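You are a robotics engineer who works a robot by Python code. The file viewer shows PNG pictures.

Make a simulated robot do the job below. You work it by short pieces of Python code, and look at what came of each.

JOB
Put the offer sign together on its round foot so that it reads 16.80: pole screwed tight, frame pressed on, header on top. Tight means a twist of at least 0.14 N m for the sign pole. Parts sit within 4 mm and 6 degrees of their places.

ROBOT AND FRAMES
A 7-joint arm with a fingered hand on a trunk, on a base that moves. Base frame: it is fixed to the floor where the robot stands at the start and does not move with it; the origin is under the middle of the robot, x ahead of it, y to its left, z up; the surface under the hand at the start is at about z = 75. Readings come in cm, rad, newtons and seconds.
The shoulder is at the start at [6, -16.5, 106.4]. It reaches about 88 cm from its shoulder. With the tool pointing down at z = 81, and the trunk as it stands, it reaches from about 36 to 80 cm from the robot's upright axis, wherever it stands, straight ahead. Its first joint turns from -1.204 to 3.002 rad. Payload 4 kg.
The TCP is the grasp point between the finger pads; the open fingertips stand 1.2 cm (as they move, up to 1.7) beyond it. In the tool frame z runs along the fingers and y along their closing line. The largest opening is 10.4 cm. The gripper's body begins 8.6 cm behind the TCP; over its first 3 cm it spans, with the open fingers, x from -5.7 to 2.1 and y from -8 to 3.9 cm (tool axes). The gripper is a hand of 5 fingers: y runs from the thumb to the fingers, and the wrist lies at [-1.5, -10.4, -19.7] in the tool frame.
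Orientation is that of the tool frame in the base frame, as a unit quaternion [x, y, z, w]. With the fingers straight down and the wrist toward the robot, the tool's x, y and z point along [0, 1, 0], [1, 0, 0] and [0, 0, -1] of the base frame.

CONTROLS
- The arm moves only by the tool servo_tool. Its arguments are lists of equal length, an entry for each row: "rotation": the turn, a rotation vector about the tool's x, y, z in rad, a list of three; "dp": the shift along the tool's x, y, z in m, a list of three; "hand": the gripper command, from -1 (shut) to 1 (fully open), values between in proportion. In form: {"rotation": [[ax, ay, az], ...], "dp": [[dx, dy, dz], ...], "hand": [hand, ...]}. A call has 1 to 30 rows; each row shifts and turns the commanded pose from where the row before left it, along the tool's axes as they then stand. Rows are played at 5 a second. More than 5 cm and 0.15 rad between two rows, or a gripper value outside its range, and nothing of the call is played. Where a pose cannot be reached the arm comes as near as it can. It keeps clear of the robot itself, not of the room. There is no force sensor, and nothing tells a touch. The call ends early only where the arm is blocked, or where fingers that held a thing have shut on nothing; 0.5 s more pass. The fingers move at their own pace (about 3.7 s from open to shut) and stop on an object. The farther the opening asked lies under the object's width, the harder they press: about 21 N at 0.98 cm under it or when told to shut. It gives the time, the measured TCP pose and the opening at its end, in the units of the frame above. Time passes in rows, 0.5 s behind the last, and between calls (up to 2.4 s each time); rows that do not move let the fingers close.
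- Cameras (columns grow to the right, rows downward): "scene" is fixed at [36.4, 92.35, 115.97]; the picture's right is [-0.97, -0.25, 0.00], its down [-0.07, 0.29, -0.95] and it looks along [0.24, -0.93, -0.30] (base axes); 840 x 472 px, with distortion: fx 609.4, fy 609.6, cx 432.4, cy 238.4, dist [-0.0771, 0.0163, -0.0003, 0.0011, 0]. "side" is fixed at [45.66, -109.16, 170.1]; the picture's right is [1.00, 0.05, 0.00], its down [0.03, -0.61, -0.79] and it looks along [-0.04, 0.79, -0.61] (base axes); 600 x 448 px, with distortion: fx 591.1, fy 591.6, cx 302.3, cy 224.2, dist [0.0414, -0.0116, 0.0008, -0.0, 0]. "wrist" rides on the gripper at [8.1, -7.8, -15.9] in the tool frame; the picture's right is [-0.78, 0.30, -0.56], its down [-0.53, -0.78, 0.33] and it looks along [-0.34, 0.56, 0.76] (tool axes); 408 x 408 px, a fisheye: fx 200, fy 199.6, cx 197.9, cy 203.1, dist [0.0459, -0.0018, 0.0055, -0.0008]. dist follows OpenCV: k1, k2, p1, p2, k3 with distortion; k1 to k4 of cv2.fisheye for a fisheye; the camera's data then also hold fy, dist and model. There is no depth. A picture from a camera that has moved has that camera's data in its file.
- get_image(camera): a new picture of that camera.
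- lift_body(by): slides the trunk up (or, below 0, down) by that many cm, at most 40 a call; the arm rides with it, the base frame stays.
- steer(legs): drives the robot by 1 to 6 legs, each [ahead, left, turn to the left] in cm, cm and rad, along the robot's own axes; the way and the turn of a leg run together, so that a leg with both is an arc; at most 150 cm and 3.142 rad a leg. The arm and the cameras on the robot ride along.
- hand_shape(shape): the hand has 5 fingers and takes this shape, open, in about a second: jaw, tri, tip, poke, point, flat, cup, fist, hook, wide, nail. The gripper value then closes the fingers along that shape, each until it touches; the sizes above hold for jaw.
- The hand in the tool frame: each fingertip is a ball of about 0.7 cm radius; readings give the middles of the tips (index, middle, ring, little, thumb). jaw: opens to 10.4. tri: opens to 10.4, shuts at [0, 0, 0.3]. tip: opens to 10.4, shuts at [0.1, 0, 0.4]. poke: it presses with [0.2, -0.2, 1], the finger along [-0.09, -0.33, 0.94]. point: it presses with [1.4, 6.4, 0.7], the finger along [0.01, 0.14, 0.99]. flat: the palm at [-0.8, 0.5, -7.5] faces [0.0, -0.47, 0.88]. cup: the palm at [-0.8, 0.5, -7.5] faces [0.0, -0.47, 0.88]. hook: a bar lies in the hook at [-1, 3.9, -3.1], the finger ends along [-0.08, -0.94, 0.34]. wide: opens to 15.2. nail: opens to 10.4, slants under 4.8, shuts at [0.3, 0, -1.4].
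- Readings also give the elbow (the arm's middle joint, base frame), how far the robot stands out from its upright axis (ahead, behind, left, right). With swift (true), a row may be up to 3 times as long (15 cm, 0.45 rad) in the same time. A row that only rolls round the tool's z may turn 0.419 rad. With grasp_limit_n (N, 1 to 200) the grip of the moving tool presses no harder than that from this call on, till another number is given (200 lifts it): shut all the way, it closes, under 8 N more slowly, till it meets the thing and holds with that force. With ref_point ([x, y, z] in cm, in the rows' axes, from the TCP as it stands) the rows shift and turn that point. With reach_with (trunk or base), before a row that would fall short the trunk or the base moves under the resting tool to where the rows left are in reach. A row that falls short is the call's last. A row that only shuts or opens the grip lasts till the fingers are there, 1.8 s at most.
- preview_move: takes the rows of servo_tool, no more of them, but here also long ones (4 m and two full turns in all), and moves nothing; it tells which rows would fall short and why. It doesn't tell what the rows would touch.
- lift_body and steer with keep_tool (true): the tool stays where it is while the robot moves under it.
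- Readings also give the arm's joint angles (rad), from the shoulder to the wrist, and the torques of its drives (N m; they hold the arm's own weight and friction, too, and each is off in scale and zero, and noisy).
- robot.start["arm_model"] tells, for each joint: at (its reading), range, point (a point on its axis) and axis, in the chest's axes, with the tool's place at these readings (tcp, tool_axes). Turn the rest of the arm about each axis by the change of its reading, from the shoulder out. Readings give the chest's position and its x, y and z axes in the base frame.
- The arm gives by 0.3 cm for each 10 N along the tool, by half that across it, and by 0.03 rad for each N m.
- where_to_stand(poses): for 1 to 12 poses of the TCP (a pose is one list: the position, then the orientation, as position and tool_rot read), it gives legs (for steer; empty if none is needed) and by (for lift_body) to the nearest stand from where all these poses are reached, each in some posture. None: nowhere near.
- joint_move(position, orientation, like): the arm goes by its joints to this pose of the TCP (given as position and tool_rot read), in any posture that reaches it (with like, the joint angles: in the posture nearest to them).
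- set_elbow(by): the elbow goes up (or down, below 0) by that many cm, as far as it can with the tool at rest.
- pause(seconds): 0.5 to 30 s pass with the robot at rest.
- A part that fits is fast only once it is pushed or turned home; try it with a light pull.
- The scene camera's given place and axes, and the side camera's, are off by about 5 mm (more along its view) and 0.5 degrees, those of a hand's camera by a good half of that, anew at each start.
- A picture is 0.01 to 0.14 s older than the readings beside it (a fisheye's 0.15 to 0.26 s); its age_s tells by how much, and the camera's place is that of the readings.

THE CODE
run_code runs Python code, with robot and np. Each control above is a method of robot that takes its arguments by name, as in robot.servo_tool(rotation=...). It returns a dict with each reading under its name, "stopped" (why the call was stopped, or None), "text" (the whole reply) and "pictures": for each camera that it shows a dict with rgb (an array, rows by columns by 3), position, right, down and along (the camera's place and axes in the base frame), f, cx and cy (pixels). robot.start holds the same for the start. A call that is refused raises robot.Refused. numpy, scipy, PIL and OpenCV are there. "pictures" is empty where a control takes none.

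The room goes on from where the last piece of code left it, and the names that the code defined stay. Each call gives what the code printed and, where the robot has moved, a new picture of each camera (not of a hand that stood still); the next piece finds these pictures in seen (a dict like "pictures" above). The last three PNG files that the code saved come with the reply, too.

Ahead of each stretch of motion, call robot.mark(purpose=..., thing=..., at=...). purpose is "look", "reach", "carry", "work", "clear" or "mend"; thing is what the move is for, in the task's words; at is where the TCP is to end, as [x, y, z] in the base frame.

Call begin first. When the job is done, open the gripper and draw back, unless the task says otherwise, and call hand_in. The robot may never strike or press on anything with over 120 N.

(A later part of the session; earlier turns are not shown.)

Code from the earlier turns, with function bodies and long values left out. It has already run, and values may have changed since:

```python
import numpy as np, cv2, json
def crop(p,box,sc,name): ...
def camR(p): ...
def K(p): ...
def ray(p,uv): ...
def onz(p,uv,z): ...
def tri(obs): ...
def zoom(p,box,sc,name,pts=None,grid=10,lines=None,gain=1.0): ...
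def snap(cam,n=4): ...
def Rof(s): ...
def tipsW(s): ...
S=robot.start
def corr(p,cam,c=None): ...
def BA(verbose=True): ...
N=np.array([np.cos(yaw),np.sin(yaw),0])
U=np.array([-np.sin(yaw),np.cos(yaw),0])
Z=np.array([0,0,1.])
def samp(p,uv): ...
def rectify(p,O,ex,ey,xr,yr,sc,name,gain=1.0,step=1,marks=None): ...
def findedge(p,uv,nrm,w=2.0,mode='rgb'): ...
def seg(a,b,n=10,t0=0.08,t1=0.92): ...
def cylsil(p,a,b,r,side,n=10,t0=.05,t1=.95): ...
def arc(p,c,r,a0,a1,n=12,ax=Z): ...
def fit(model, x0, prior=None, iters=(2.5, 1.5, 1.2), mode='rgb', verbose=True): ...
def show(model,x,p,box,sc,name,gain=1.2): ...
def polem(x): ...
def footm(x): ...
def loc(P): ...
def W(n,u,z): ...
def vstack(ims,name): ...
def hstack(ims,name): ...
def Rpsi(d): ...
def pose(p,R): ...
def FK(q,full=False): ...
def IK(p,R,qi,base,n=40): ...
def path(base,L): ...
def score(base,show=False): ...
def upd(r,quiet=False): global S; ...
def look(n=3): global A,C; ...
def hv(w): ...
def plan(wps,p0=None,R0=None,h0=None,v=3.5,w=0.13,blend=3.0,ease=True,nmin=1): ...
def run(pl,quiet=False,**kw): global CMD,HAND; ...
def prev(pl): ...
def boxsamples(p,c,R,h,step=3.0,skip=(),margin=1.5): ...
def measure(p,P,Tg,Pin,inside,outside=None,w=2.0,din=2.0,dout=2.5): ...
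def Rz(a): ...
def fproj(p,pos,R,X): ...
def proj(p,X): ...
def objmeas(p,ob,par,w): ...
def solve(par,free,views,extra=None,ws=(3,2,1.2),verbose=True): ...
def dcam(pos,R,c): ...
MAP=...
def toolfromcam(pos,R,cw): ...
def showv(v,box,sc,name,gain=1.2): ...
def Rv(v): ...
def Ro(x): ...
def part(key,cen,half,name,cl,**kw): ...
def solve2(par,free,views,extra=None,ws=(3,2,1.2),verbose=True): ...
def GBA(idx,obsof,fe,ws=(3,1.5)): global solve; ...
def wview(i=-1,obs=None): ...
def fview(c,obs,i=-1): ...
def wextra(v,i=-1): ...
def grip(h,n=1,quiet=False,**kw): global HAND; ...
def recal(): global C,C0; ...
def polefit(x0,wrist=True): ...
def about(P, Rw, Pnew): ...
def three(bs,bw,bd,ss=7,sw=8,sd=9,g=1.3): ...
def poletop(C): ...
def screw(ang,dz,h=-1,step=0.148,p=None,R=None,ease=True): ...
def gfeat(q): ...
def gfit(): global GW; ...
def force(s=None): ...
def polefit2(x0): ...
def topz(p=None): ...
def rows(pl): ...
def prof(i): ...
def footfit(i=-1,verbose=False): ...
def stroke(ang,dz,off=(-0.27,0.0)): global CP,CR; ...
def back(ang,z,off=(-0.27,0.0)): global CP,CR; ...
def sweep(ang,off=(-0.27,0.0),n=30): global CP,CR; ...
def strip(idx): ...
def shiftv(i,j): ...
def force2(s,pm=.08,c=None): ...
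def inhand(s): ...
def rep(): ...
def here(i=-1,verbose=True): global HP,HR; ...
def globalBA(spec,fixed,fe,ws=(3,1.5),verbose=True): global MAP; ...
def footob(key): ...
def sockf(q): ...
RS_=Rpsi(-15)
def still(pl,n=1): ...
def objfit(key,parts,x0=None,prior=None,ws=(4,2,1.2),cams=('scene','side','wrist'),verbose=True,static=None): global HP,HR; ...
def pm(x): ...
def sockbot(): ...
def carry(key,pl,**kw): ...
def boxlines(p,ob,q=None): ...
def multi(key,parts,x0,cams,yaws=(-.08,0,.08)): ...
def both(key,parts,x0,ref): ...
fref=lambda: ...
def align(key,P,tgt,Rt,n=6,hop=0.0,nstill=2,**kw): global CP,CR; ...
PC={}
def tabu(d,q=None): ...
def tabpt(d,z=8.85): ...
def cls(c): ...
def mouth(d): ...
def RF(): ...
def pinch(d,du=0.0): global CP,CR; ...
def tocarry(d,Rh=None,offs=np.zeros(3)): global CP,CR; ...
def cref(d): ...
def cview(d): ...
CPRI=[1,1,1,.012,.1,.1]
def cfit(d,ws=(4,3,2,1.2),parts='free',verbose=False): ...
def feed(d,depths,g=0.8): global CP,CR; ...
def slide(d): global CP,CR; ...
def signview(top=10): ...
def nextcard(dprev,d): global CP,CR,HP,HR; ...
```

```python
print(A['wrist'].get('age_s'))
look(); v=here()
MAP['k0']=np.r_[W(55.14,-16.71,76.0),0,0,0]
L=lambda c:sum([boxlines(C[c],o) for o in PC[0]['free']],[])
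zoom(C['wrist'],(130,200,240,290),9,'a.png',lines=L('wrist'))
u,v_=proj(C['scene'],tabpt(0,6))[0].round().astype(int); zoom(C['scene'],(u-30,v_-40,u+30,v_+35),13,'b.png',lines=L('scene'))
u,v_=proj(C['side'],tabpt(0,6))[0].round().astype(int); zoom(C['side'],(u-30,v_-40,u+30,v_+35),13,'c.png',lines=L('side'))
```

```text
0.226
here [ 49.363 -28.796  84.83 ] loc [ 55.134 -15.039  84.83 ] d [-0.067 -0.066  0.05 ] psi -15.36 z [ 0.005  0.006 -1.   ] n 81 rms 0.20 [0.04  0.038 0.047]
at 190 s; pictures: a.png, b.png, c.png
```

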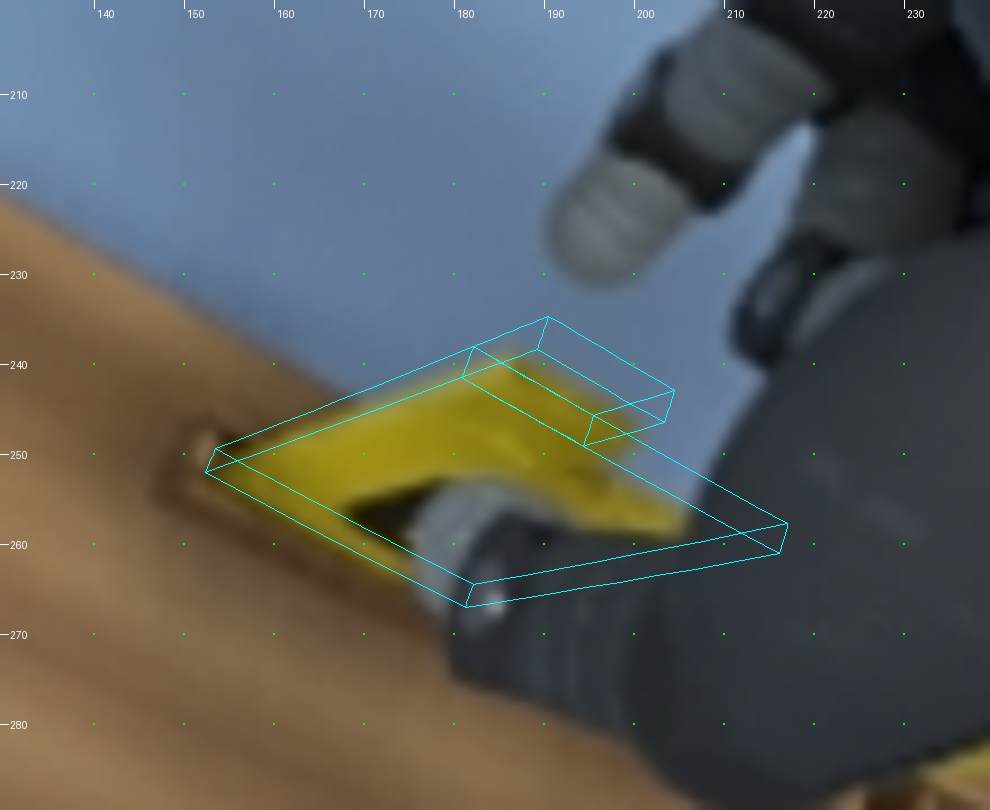

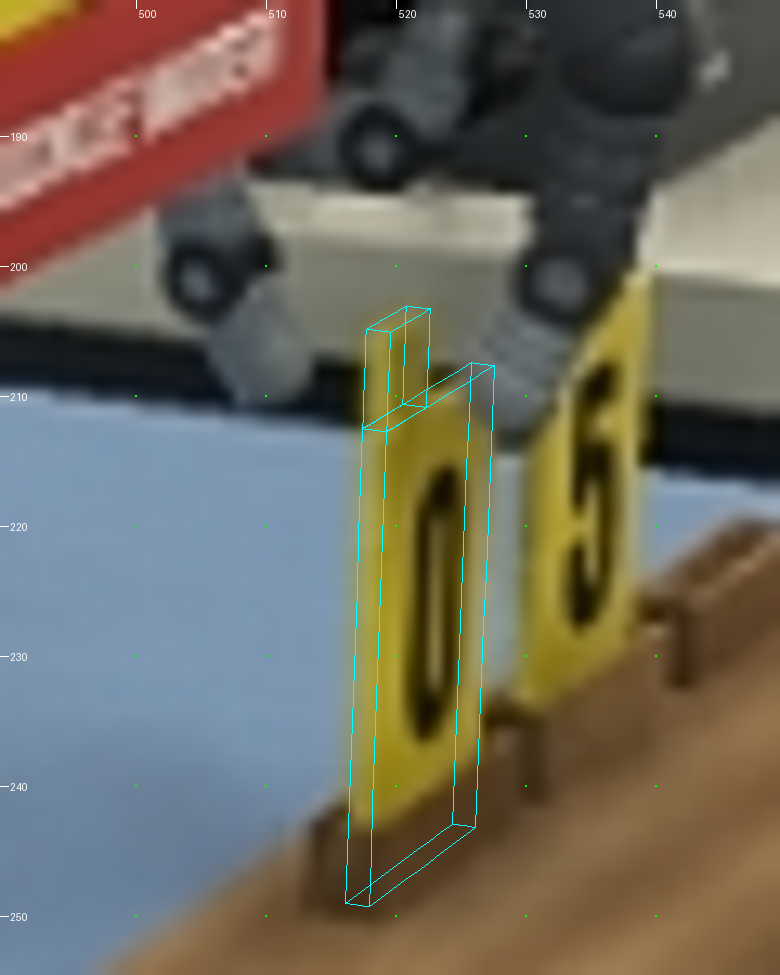

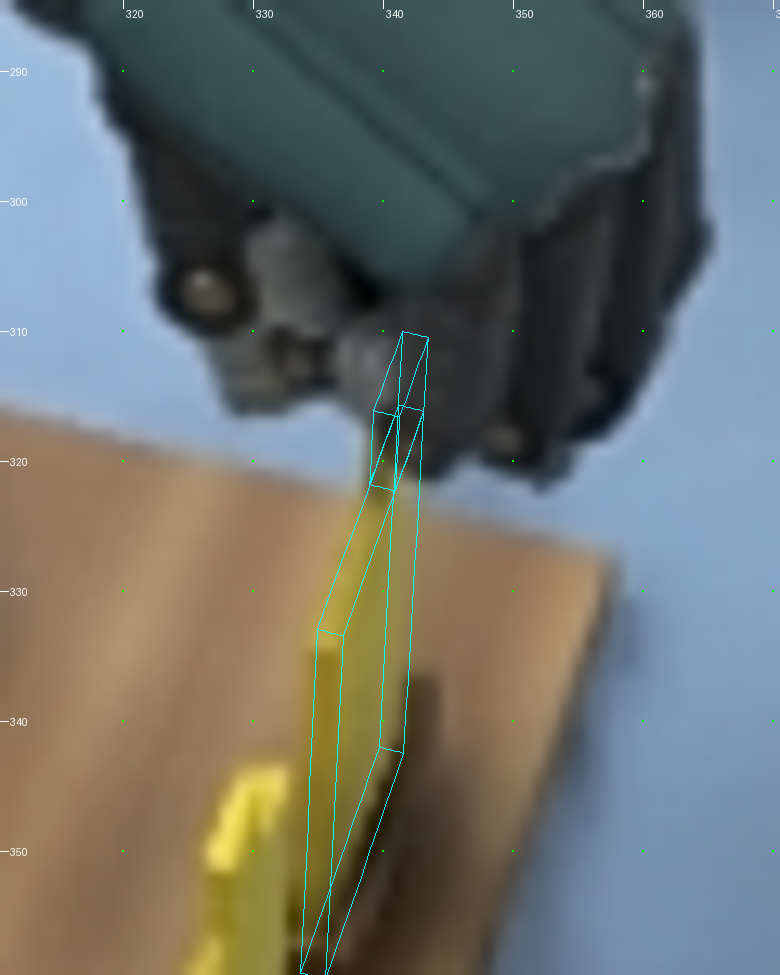

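```python
HP=W(55.24,-14.9,84.92); HR=Rof(S)
pinch(0,-0.12)
```

```text
t 191.4 pos [49.17, -29.07, 84.87] loc [ 55.02 -15.35  84.87] psi -14.79 zaxis [-0.004 -0.005 -1.   ] grip 0.0 stopped None
  q [1.936, 1.124, -2.077, 1.864, -2.082, 1.045, -1.957] tau [11.9, -4.05, 8.47, -0.27, -0.68, -0.11, 0.0] elbow [13.03, -46.43, 111.48]
  rows 2 err [-0.12  0.01 -0.11] [-0.005  0.004  0.004]
[[0.13, 0.49, 0.37], [-0.98, -0.29, -4.88], [-2.52, -0.75, -5.78], [-3.73, -0.81, -6.31], [0.01, -1.02, 0.32]]
k0 loc [ 55.081 -16.727  75.993] rot [ 0.002 -0.024  0.002] in tool [-1.264 -0.014  8.927] hand [ 55.082 -15.419  84.914]
at 191 s; pictures: scene, wrist, side, a.png
```

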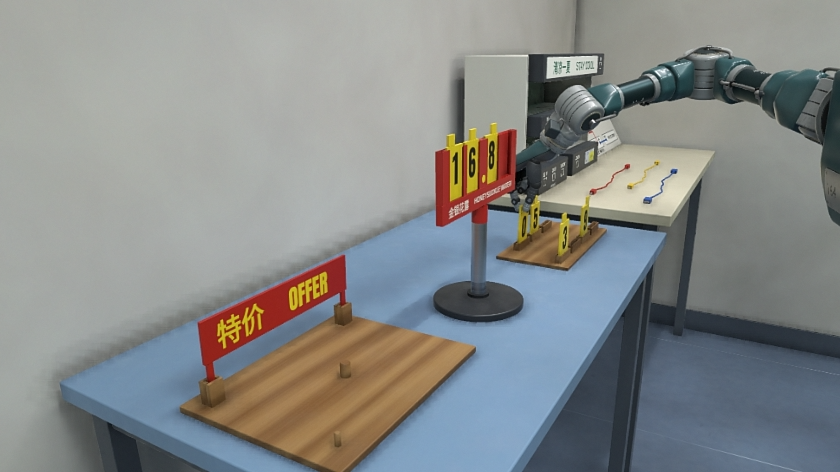

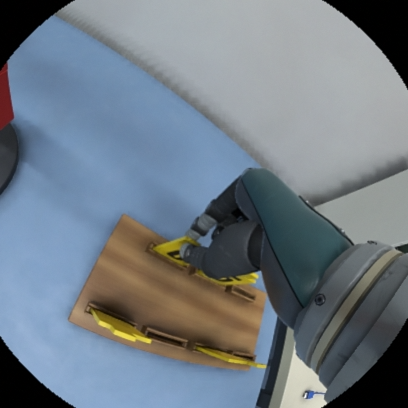

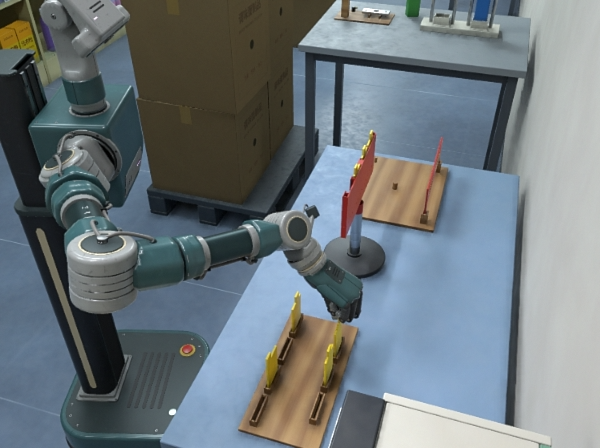

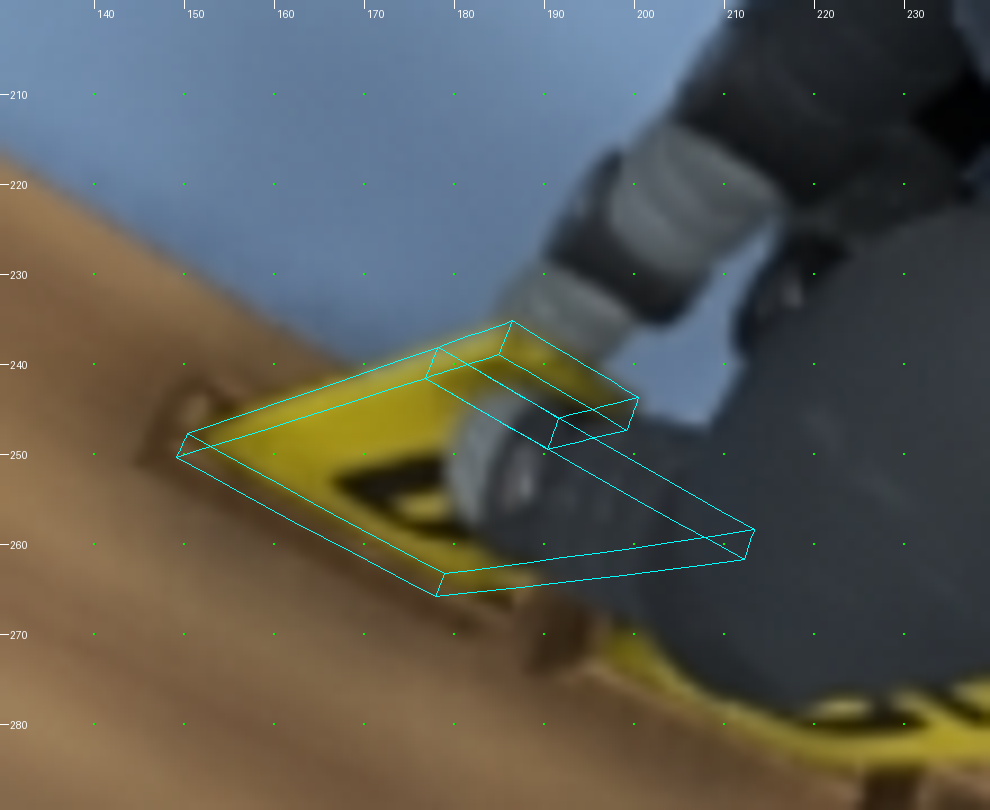

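```python
RH=Rv(-0.012*U)@Rz(-0.09)@RS_
tocarry(0,Rh=RH,offs=0.25*N+0.05*U)
MAP['k0']=np.r_[np.array(S['position'])-U*1.3-N*0.25-Z*8.9,0,0,0]
cfit(0,ws=(6,4,3,2,1.2)); cview(0)
```

```text
every row is in reach
fingertips at the last pose, as now bent (base frame): [[51.4, -8.5, 111.8], [50.2, -9.2, 117.1], [49.3, -10.6, 117.9], [48.8, -11.6, 118.5], [50.0, -8.1, 111.9]]
t 194.8 pos [51.04, -8.59, 112.28] loc [ 51.52   4.91 112.28] psi -20.36 zaxis [ 0.012  0.001 -1.   ] grip 0.0 stopped None
  q [2.274, 0.511, -1.815, 1.504, -1.611, 1.55, -1.855] tau [15.06, -1.26, 7.2, -2.67, -0.77, -0.05, -0.02] elbow [21.17, -31.39, 125.73]
  rows 16 err [ 0.04 -0.25  0.05] [ 0.004 -0.    -0.004]
[[0.17, 0.48, 0.42], [-0.83, -0.19, -5.89], [-2.48, -0.45, -6.56], [-3.73, -0.54, -7.01], [0.05, -0.89, 0.2]]
k0 loc [ 50.77    3.708 103.363] rot [0.014 0.078 0.013] in tool [-1.37  -0.797  9.184] hand [ 51.591   4.98  112.559]
card - mouth [-0.456 -0.118  0.959] [(245, np.float64(0.35)), (46, np.float64(0.16)), (25, np.float64(0.28))]
at 195 s; pictures: scene, wrist, side, a.png, b.png, c.png
```

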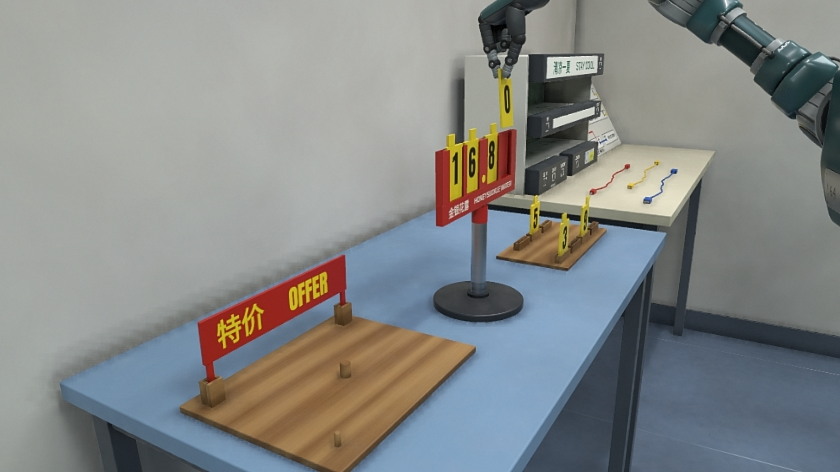

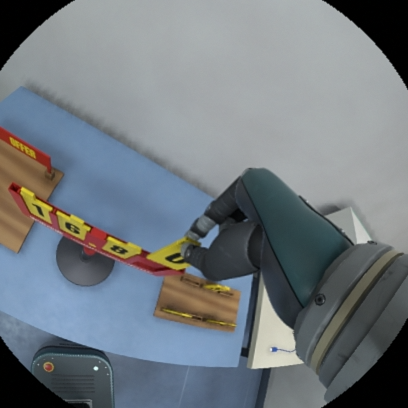

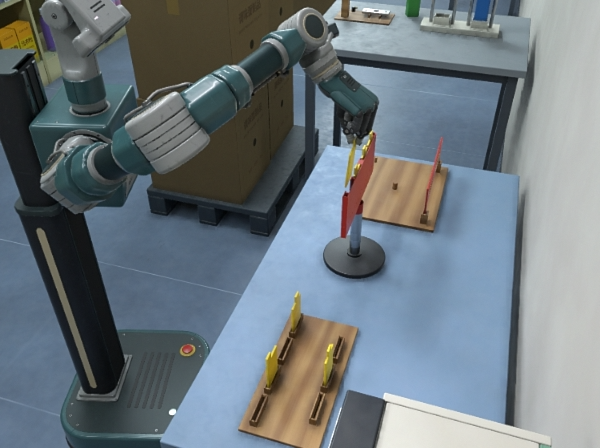

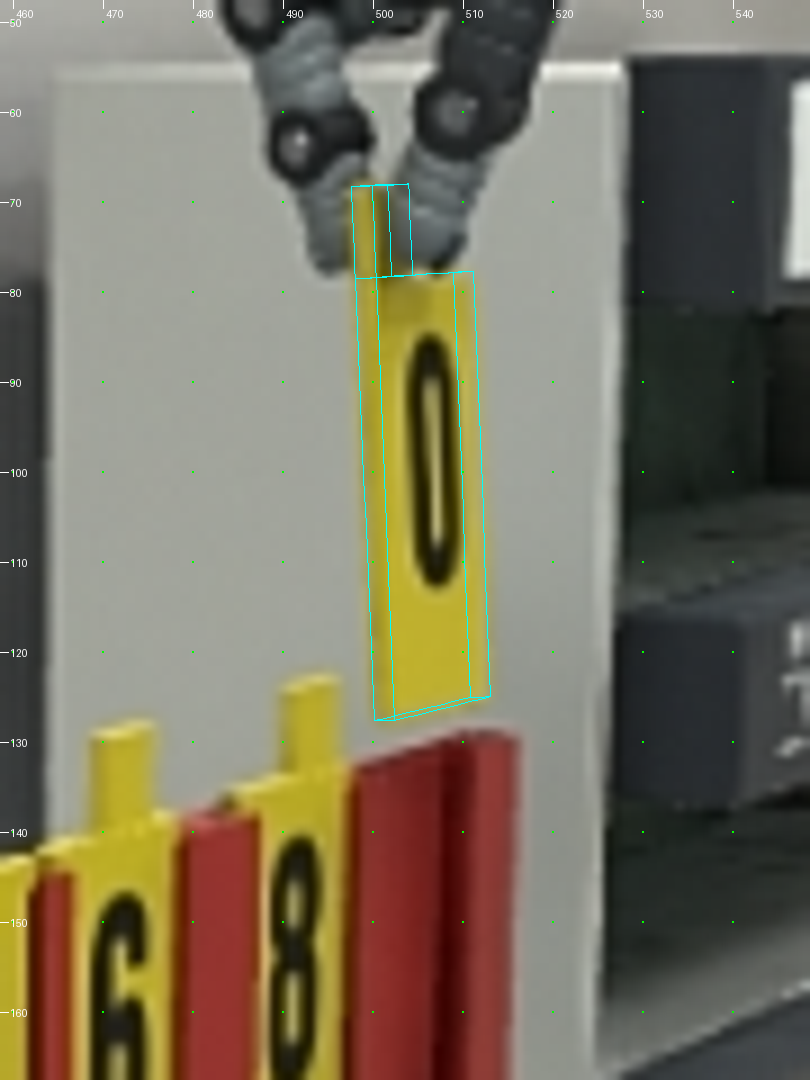

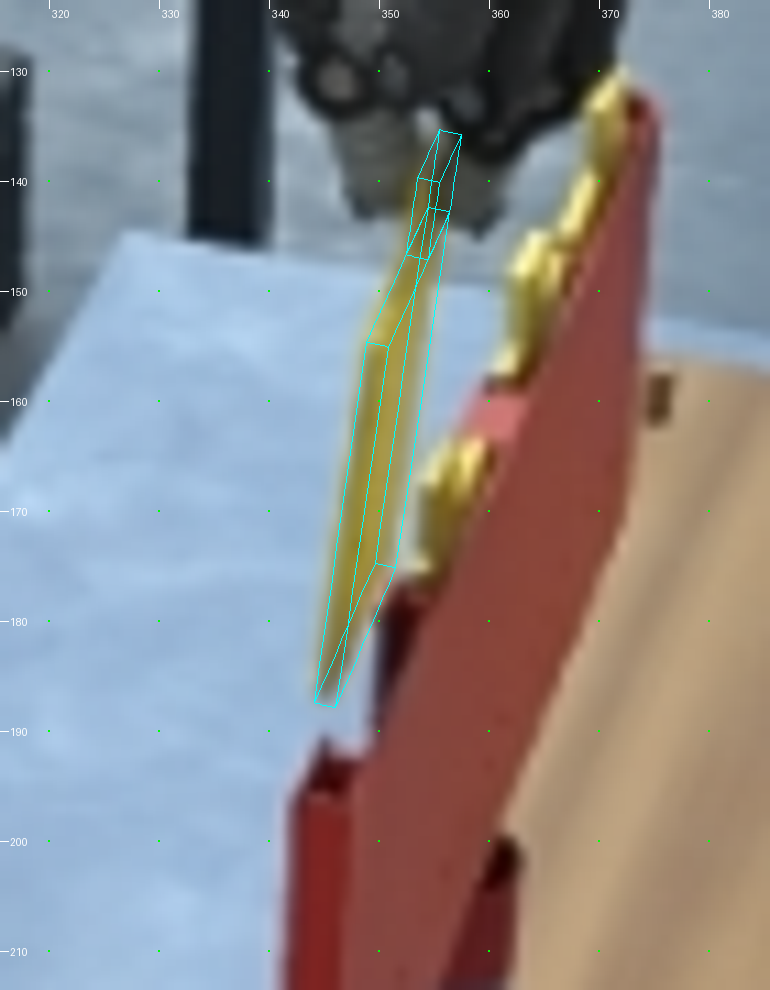

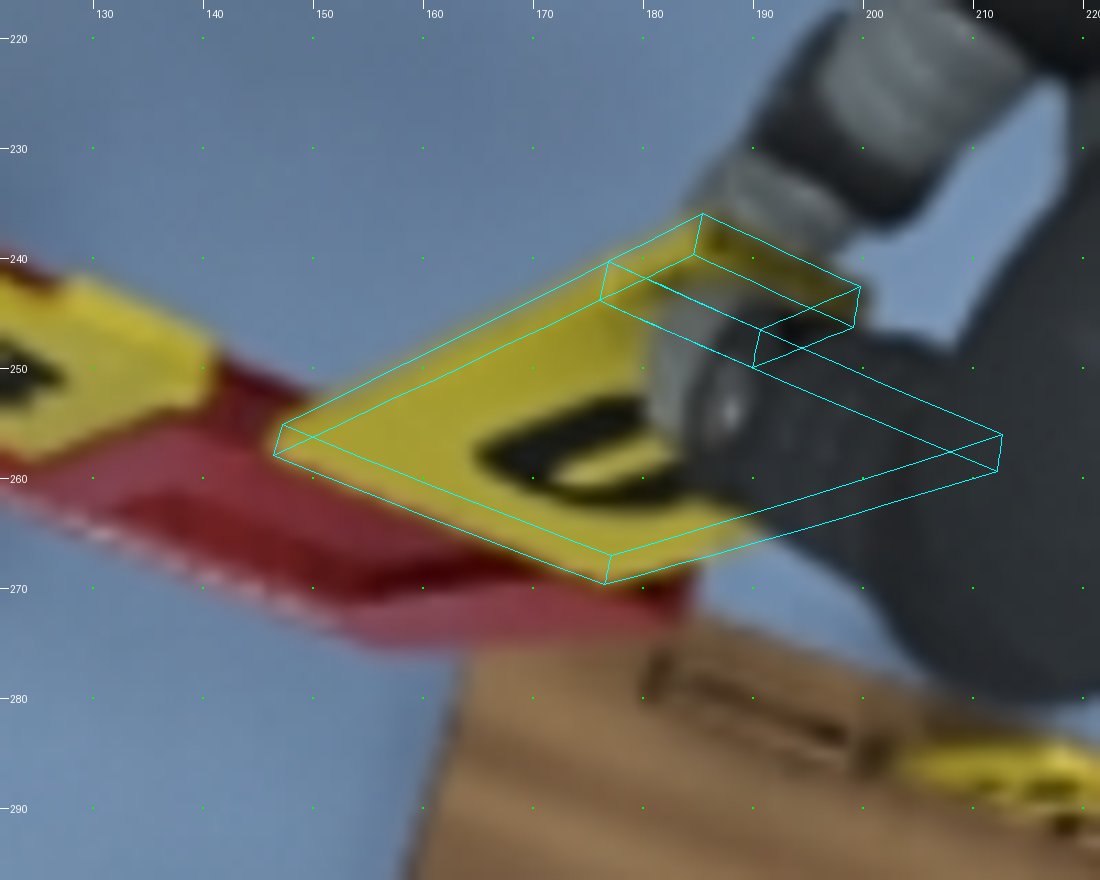

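```python
align('k0',MAP['k0'][:3].copy(),mouth(0)+Z*.38,RF(),n=3,nstill=1); cfit(0); cview(0)
```

```text
t 195.7 pos [50.81, -8.13, 111.7] loc [ 51.18   5.3  111.7 ] psi -20.29 zaxis [ 0.08  -0.034 -0.996] grip 0.0 stopped None
  q [2.299, 0.515, -1.854, 1.587, -1.667, 1.515, -1.784] tau [14.05, -0.95, 7.06, -3.27, -0.89, 0.02, -0.02] elbow [20.7, -31.4, 126.6]
  rows 4 err [-0.13  0.11 -0.3 ] [-0.     0.003  0.009]
k0 loc [ 50.88    4.101 102.564] rot [0.008 0.016 0.022] in tool [-1.31  -0.823  9.125] hand [ 51.094   5.436 111.721]
card - mouth [-0.344  0.274  0.161] [(246, np.float64(0.39)), (43, np.float64(0.44)), (31, np.float64(0.29))]
at 196 s; pictures: scene, wrist, side, a.png, b.png, c.png
```

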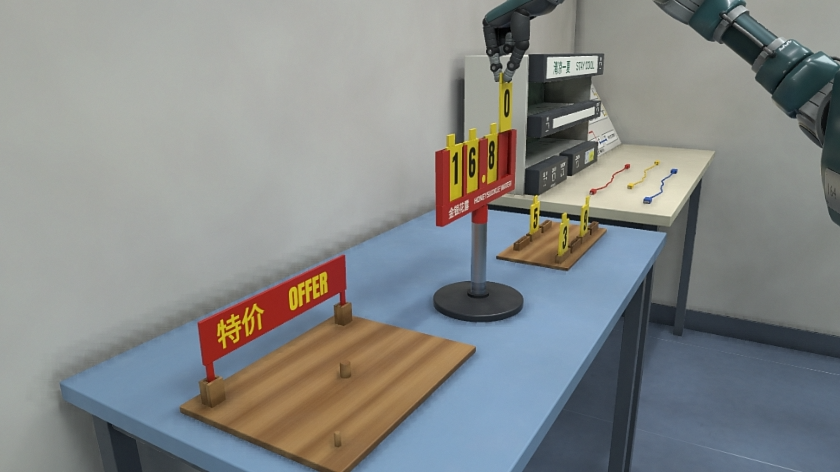

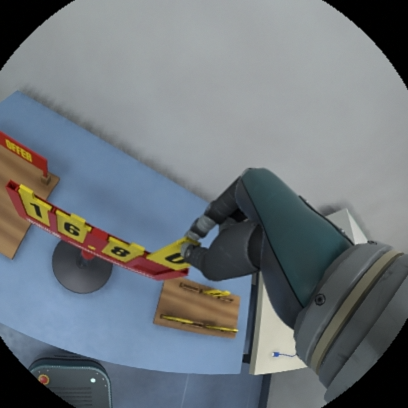

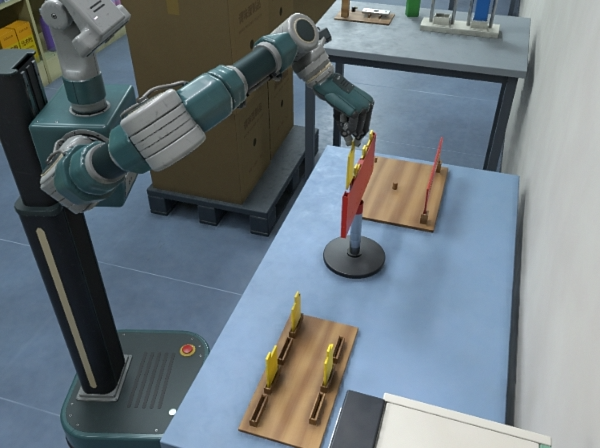

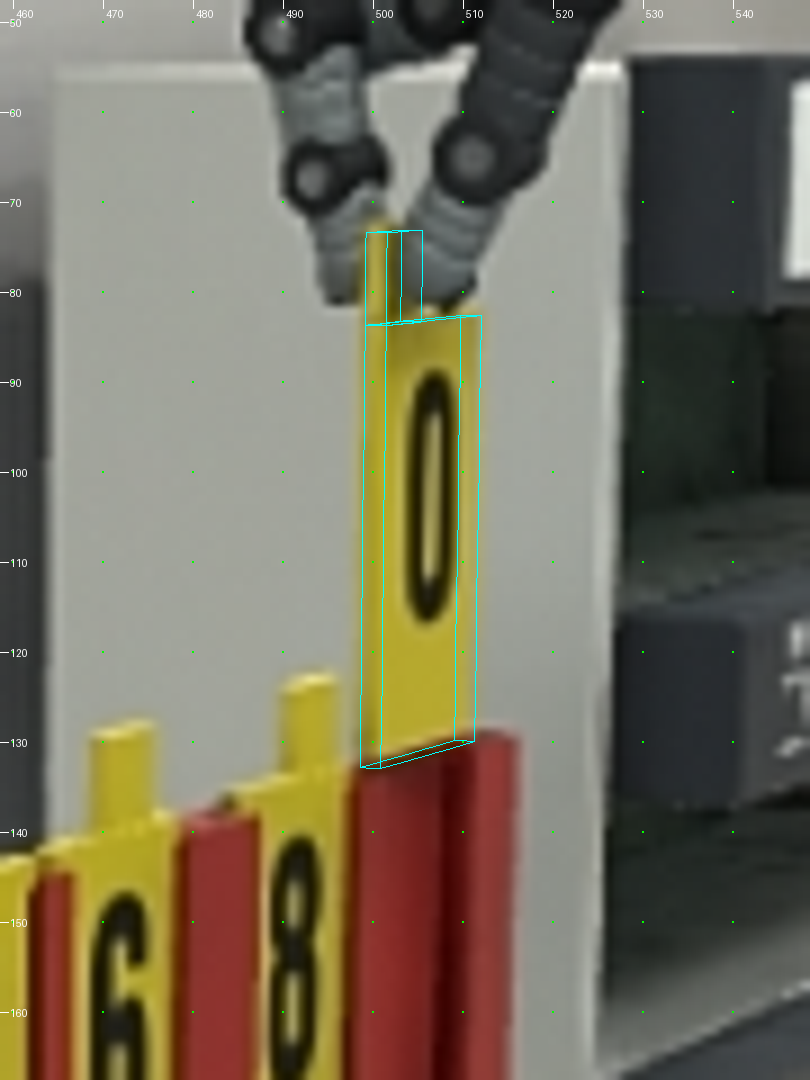

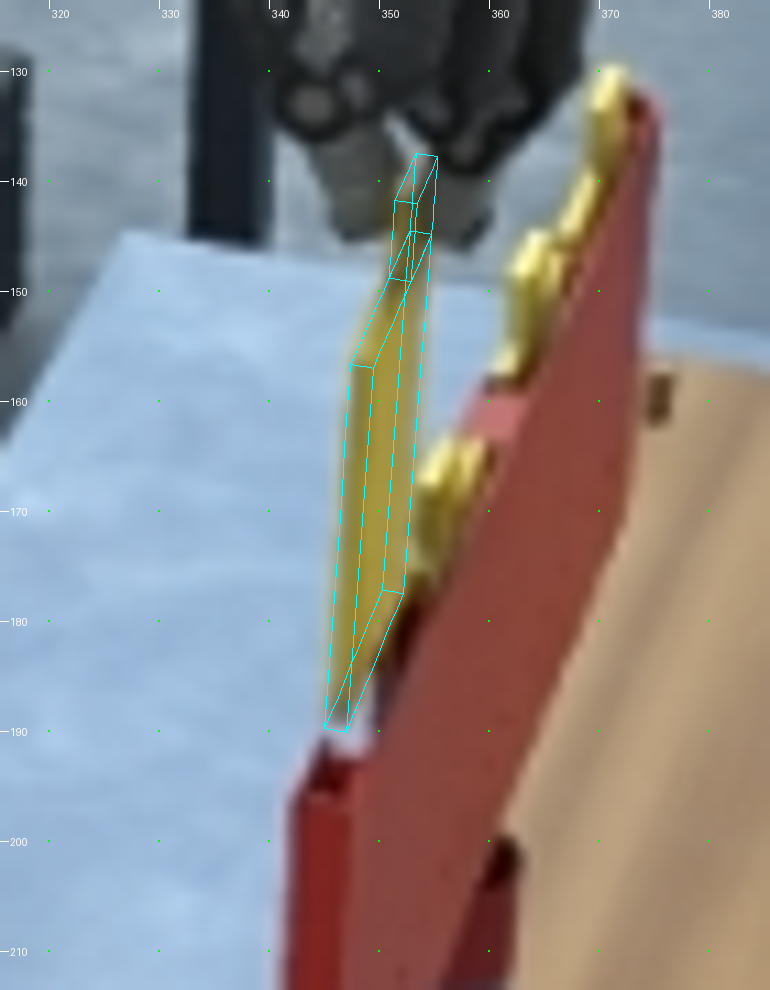

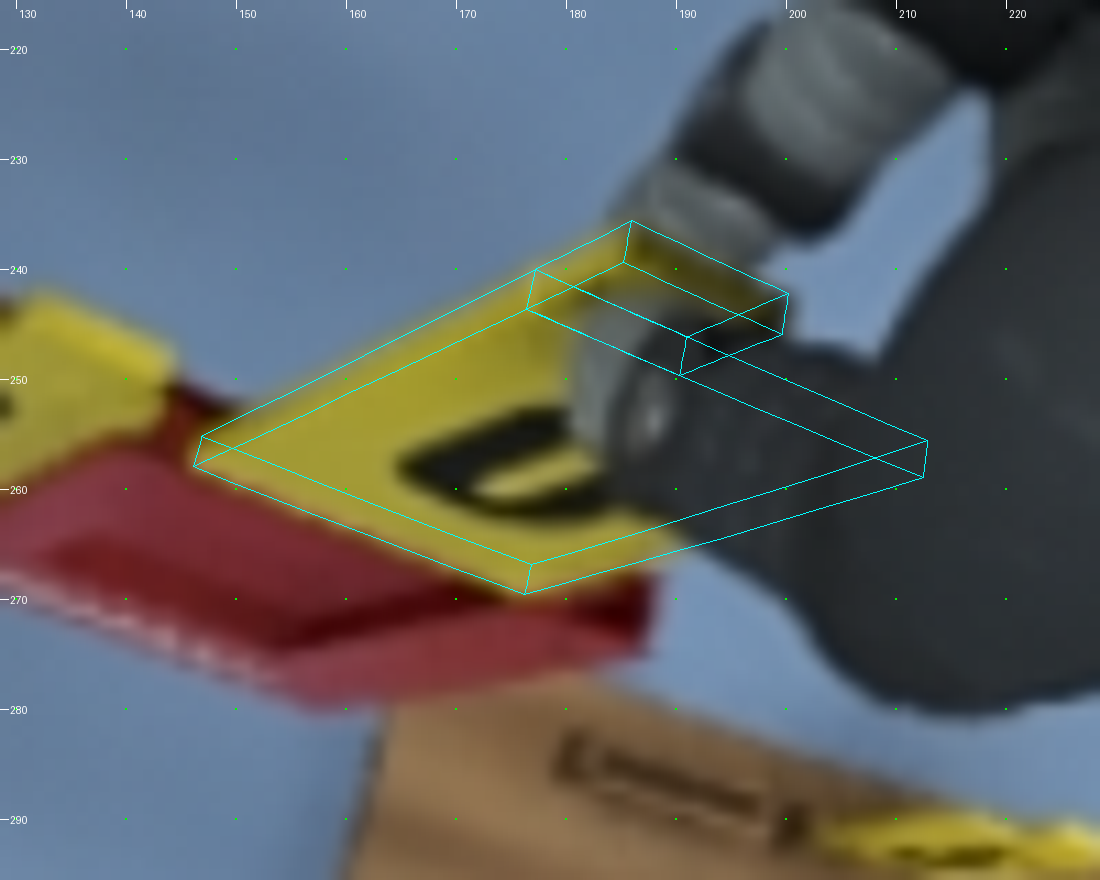

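```python
print({c:A[c].get('age_s') for c in A}, CPRI)
x=MAP['k0'].copy(); x[2]+=0.17; MAP['k0']=x.copy(); cfit(0,ws=(2,1.2,1.0)); x1=MAP['k0'].copy(); hp1,hr1=HP.copy(),HR.copy()
# fixed cameras only
vs=[fview(c,PC[0]['free']) for c in('scene','side')]
q=solve(dict(MAP),{'k0':[.5,.5,.5,.01,.05,.05]},vs,None,(2,1.2,1.0),False); print('fixed only',loc(q['k0'][:3]-mouth(0)),q['k0'][3:],q['_sd'])
cview(0)
```

```text
{'scene': 0.044, 'side': 0.019, 'wrist': 0.238} [1, 1, 1, 0.012, 0.1, 0.1]
k0 loc [ 50.877   4.106 102.453] rot [0.013 0.018 0.021] in tool [-1.306 -0.818  9.225] hand [ 51.073   5.439 111.708]
card - mouth [-0.347  0.28   0.05 ] [(237, np.float64(0.36)), (39, np.float64(0.37)), (30, np.float64(0.19))]
fixed only [-0.283  0.291  0.313] [0.012 0.01  0.021] [0.033 0.133 0.05  0.009 0.007 0.007]
at 196 s; pictures: a.png, b.png, c.png
```

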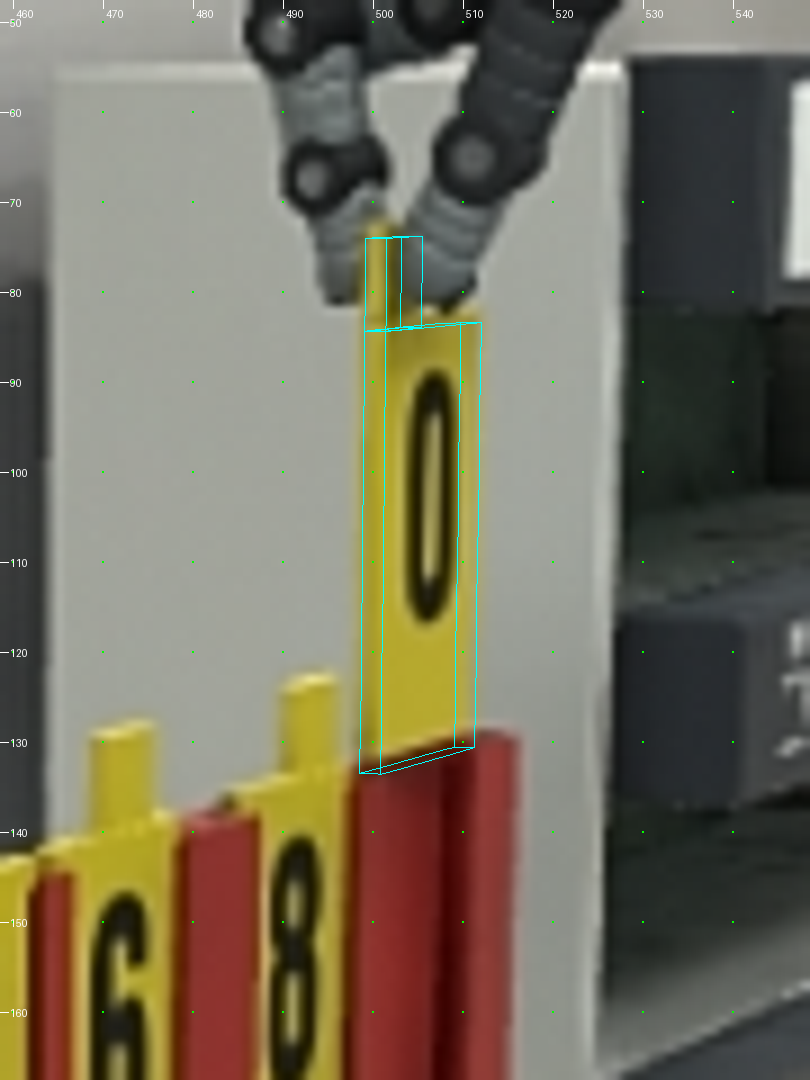

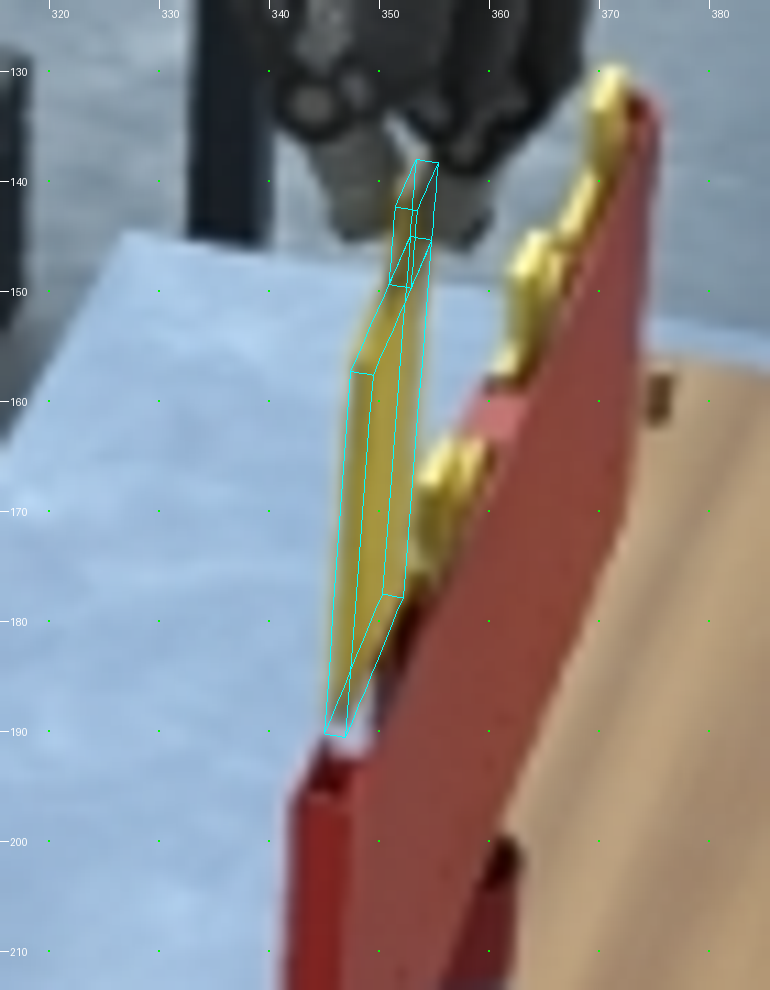

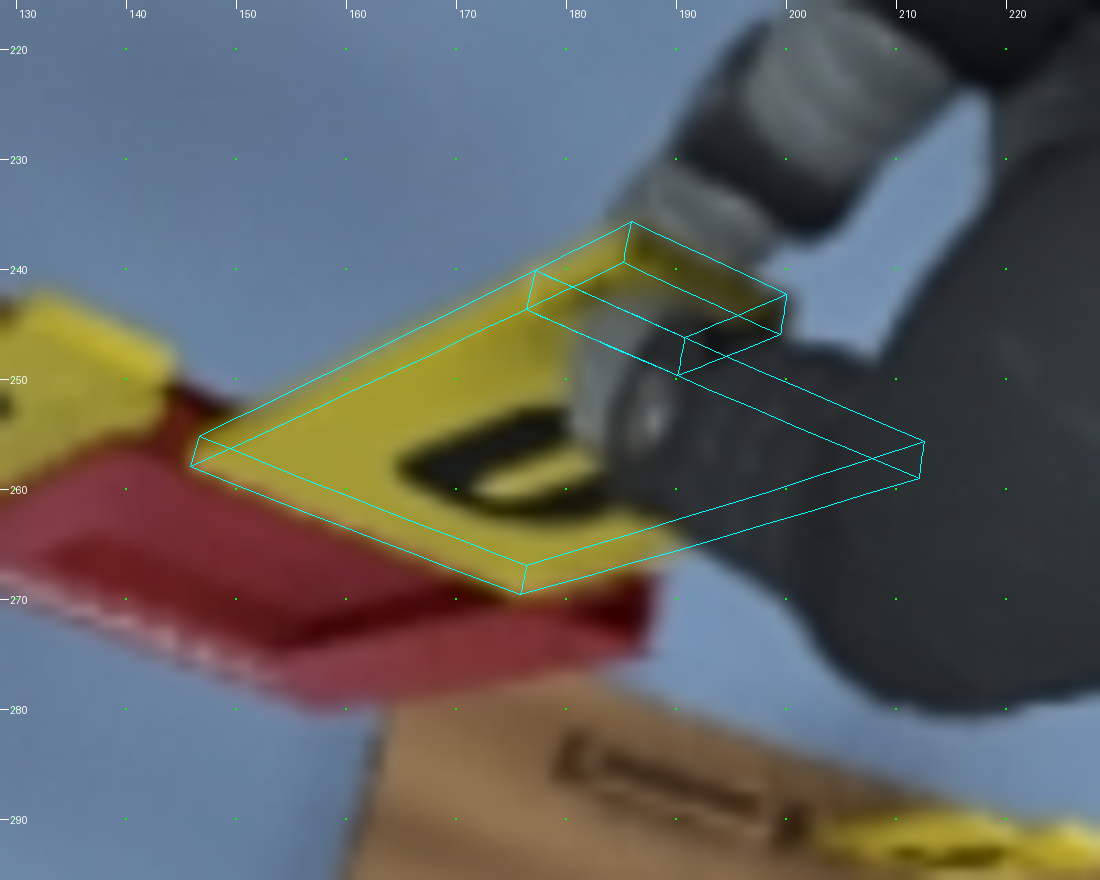

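```python
MAP['k0']=q['k0'].copy(); MAP['k0'][:3]-=0.04*U
feed(0,[-.32,-.27,-.1,.2,.55,1.0],g=0.7); print('pred',cref(0)()); xp=MAP['k0'].copy(); cfit(0,parts='held'); cview(0)
```

```text
t 197.3 pos [50.94, -8.46, 110.19] loc [ 51.39   5.01 110.19] psi -21.26 zaxis [ 0.088 -0.044 -0.995] grip 0.0 stopped None
  q [2.285, 0.518, -1.871, 1.616, -1.698, 1.51, -1.744] tau [15.02, -1.03, 7.3, -3.1, -0.84, 0.12, -0.04] elbow [20.8, -31.36, 125.94]
  rows 7 err [-0.01 -0.26 -0.19] [-0.    -0.01  -0.006]
  resid [ 0.9   0.05  0.15 -0.04 -0.43 -0.02 -0.03] F on things [ 0.1 -0.3  1. ] M [-0.13 -0.22  0.02]
[[0.17, 0.48, 0.42], [-0.83, -0.19, -5.89], [-2.48, -0.45, -6.56], [-3.73, -0.54, -7.01], [0.05, -0.89, 0.2]]
pred [ 0.163 -0.232 -1.197]
k0 loc [ 51.296   3.708 101.24 ] rot [ 0.008  0.009 -0.006] in tool [-1.249 -0.961  9.17 ] hand [ 51.49    5.051 110.445]
card - mouth [ 0.07  -0.121 -1.163] [(221, np.float64(0.32)), (33, np.float64(0.25)), (20, np.float64(0.33))]
at 197 s; pictures: scene, wrist, side, a.png, b.png, c.png
```

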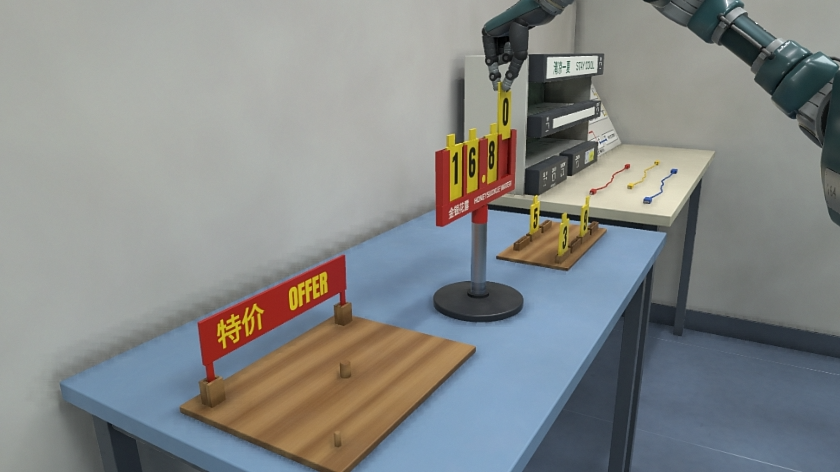

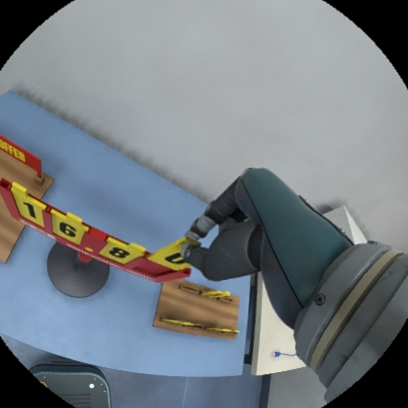

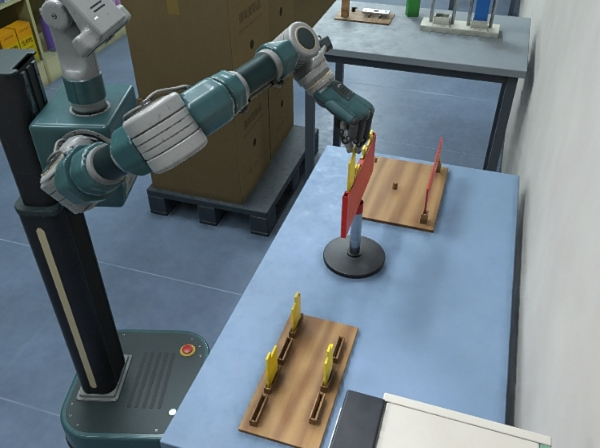

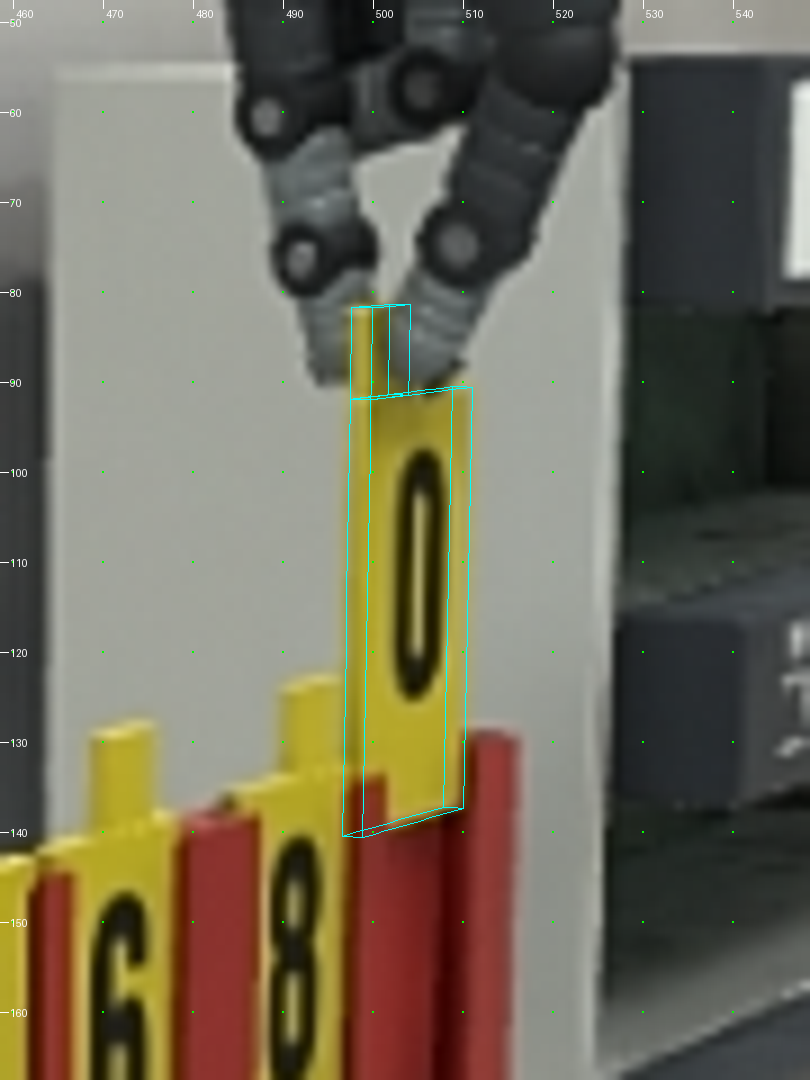

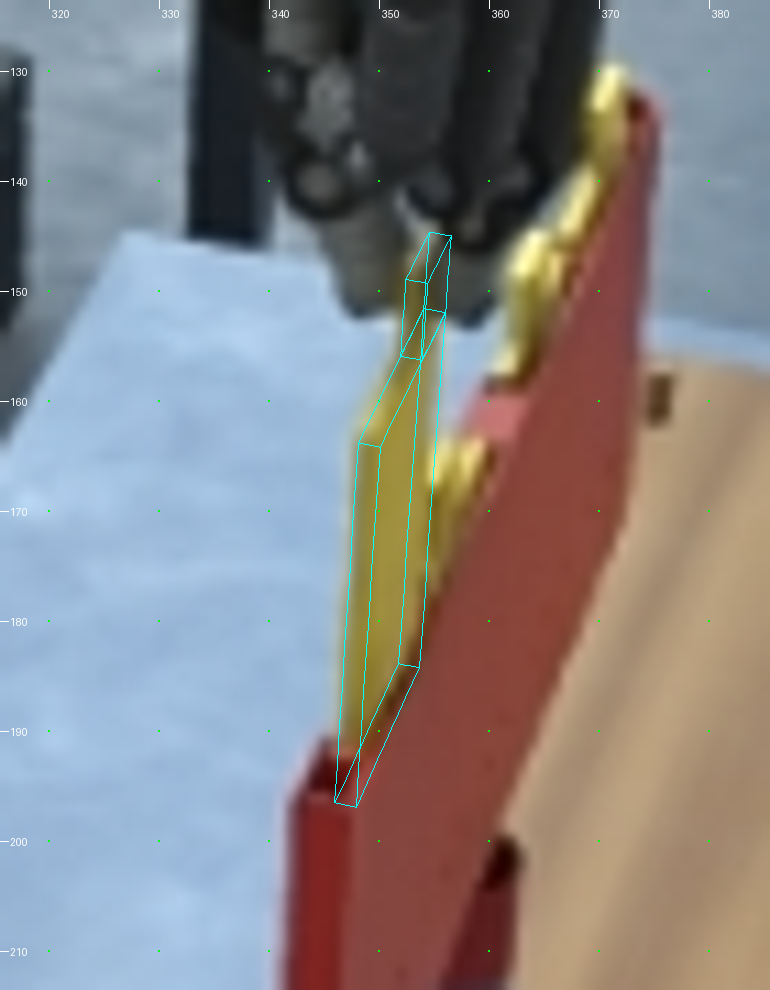

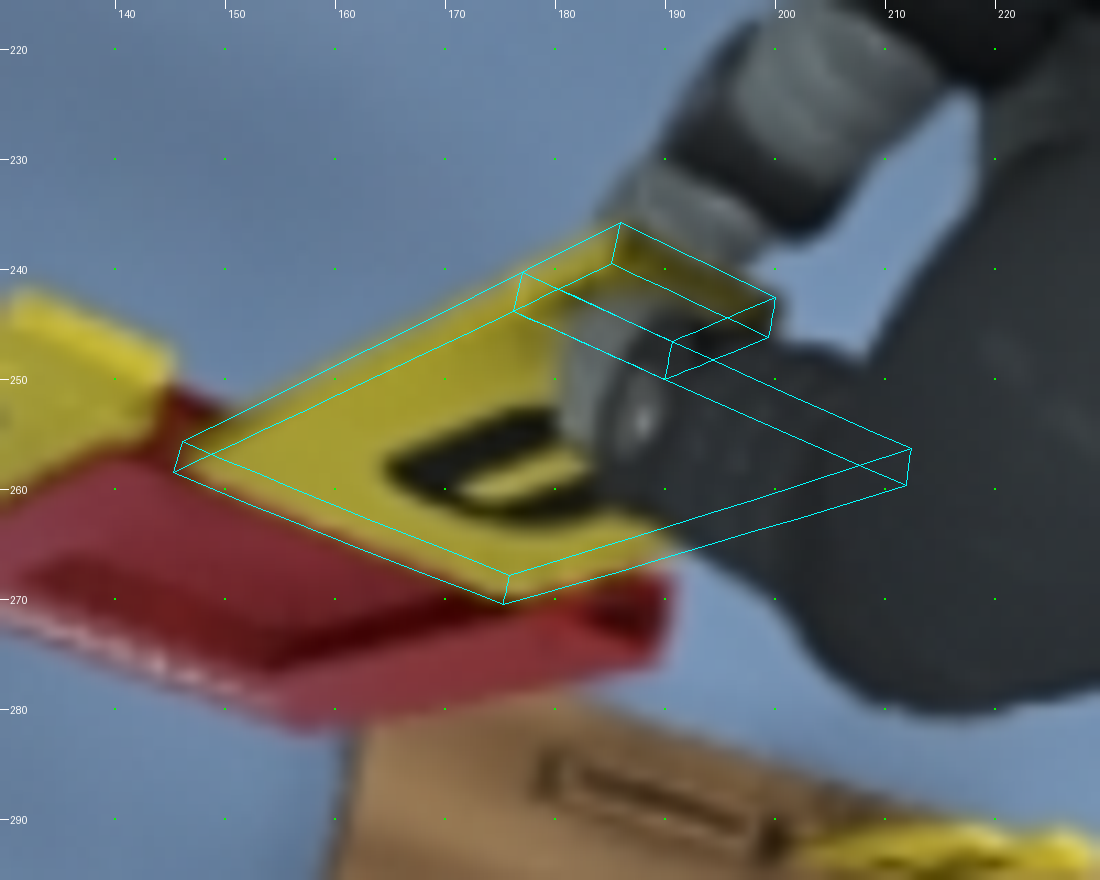

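```python
slide(0)
```

```text
t 199.2 pos [50.97, -8.53, 104.14] loc [ 51.44   4.95 104.14] psi -21.19 zaxis [ 0.088 -0.044 -0.995] grip 0.0 stopped None
  q [2.208, 0.55, -1.913, 1.73, -1.791, 1.457, -1.625] tau [14.54, -1.94, 7.49, -2.67, -0.86, 0.33, -0.04] elbow [21.94, -32.17, 123.6]
  rows 9 err [-0.07 -0.08 -0.05] [0.003 0.    0.001]
  resid [ 0.15 -0.81  0.03  0.01 -0.45  0.14 -0.03] F on things [0.7 1.1 0.1] M [-0.47 -0.23 -0.22]
[[0.17, 0.48, 0.42], [-0.83, -0.19, -5.89], [-2.48, -0.45, -6.56], [-3.73, -0.54, -7.01], [0.05, -0.89, 0.2]]
k0 loc [51.117  3.992 94.986] rot [0.01  0.006 0.036] in tool [-0.953 -1.156  9.224] hand [ 51.463   5.025 104.267]
card - mouth [-0.104  0.168 -7.417] [(184, np.float64(0.28)), (17, np.float64(0.29)), (4, np.float64(0.41))]
at 199 s; pictures: scene, wrist, side, a.png, b.png
```

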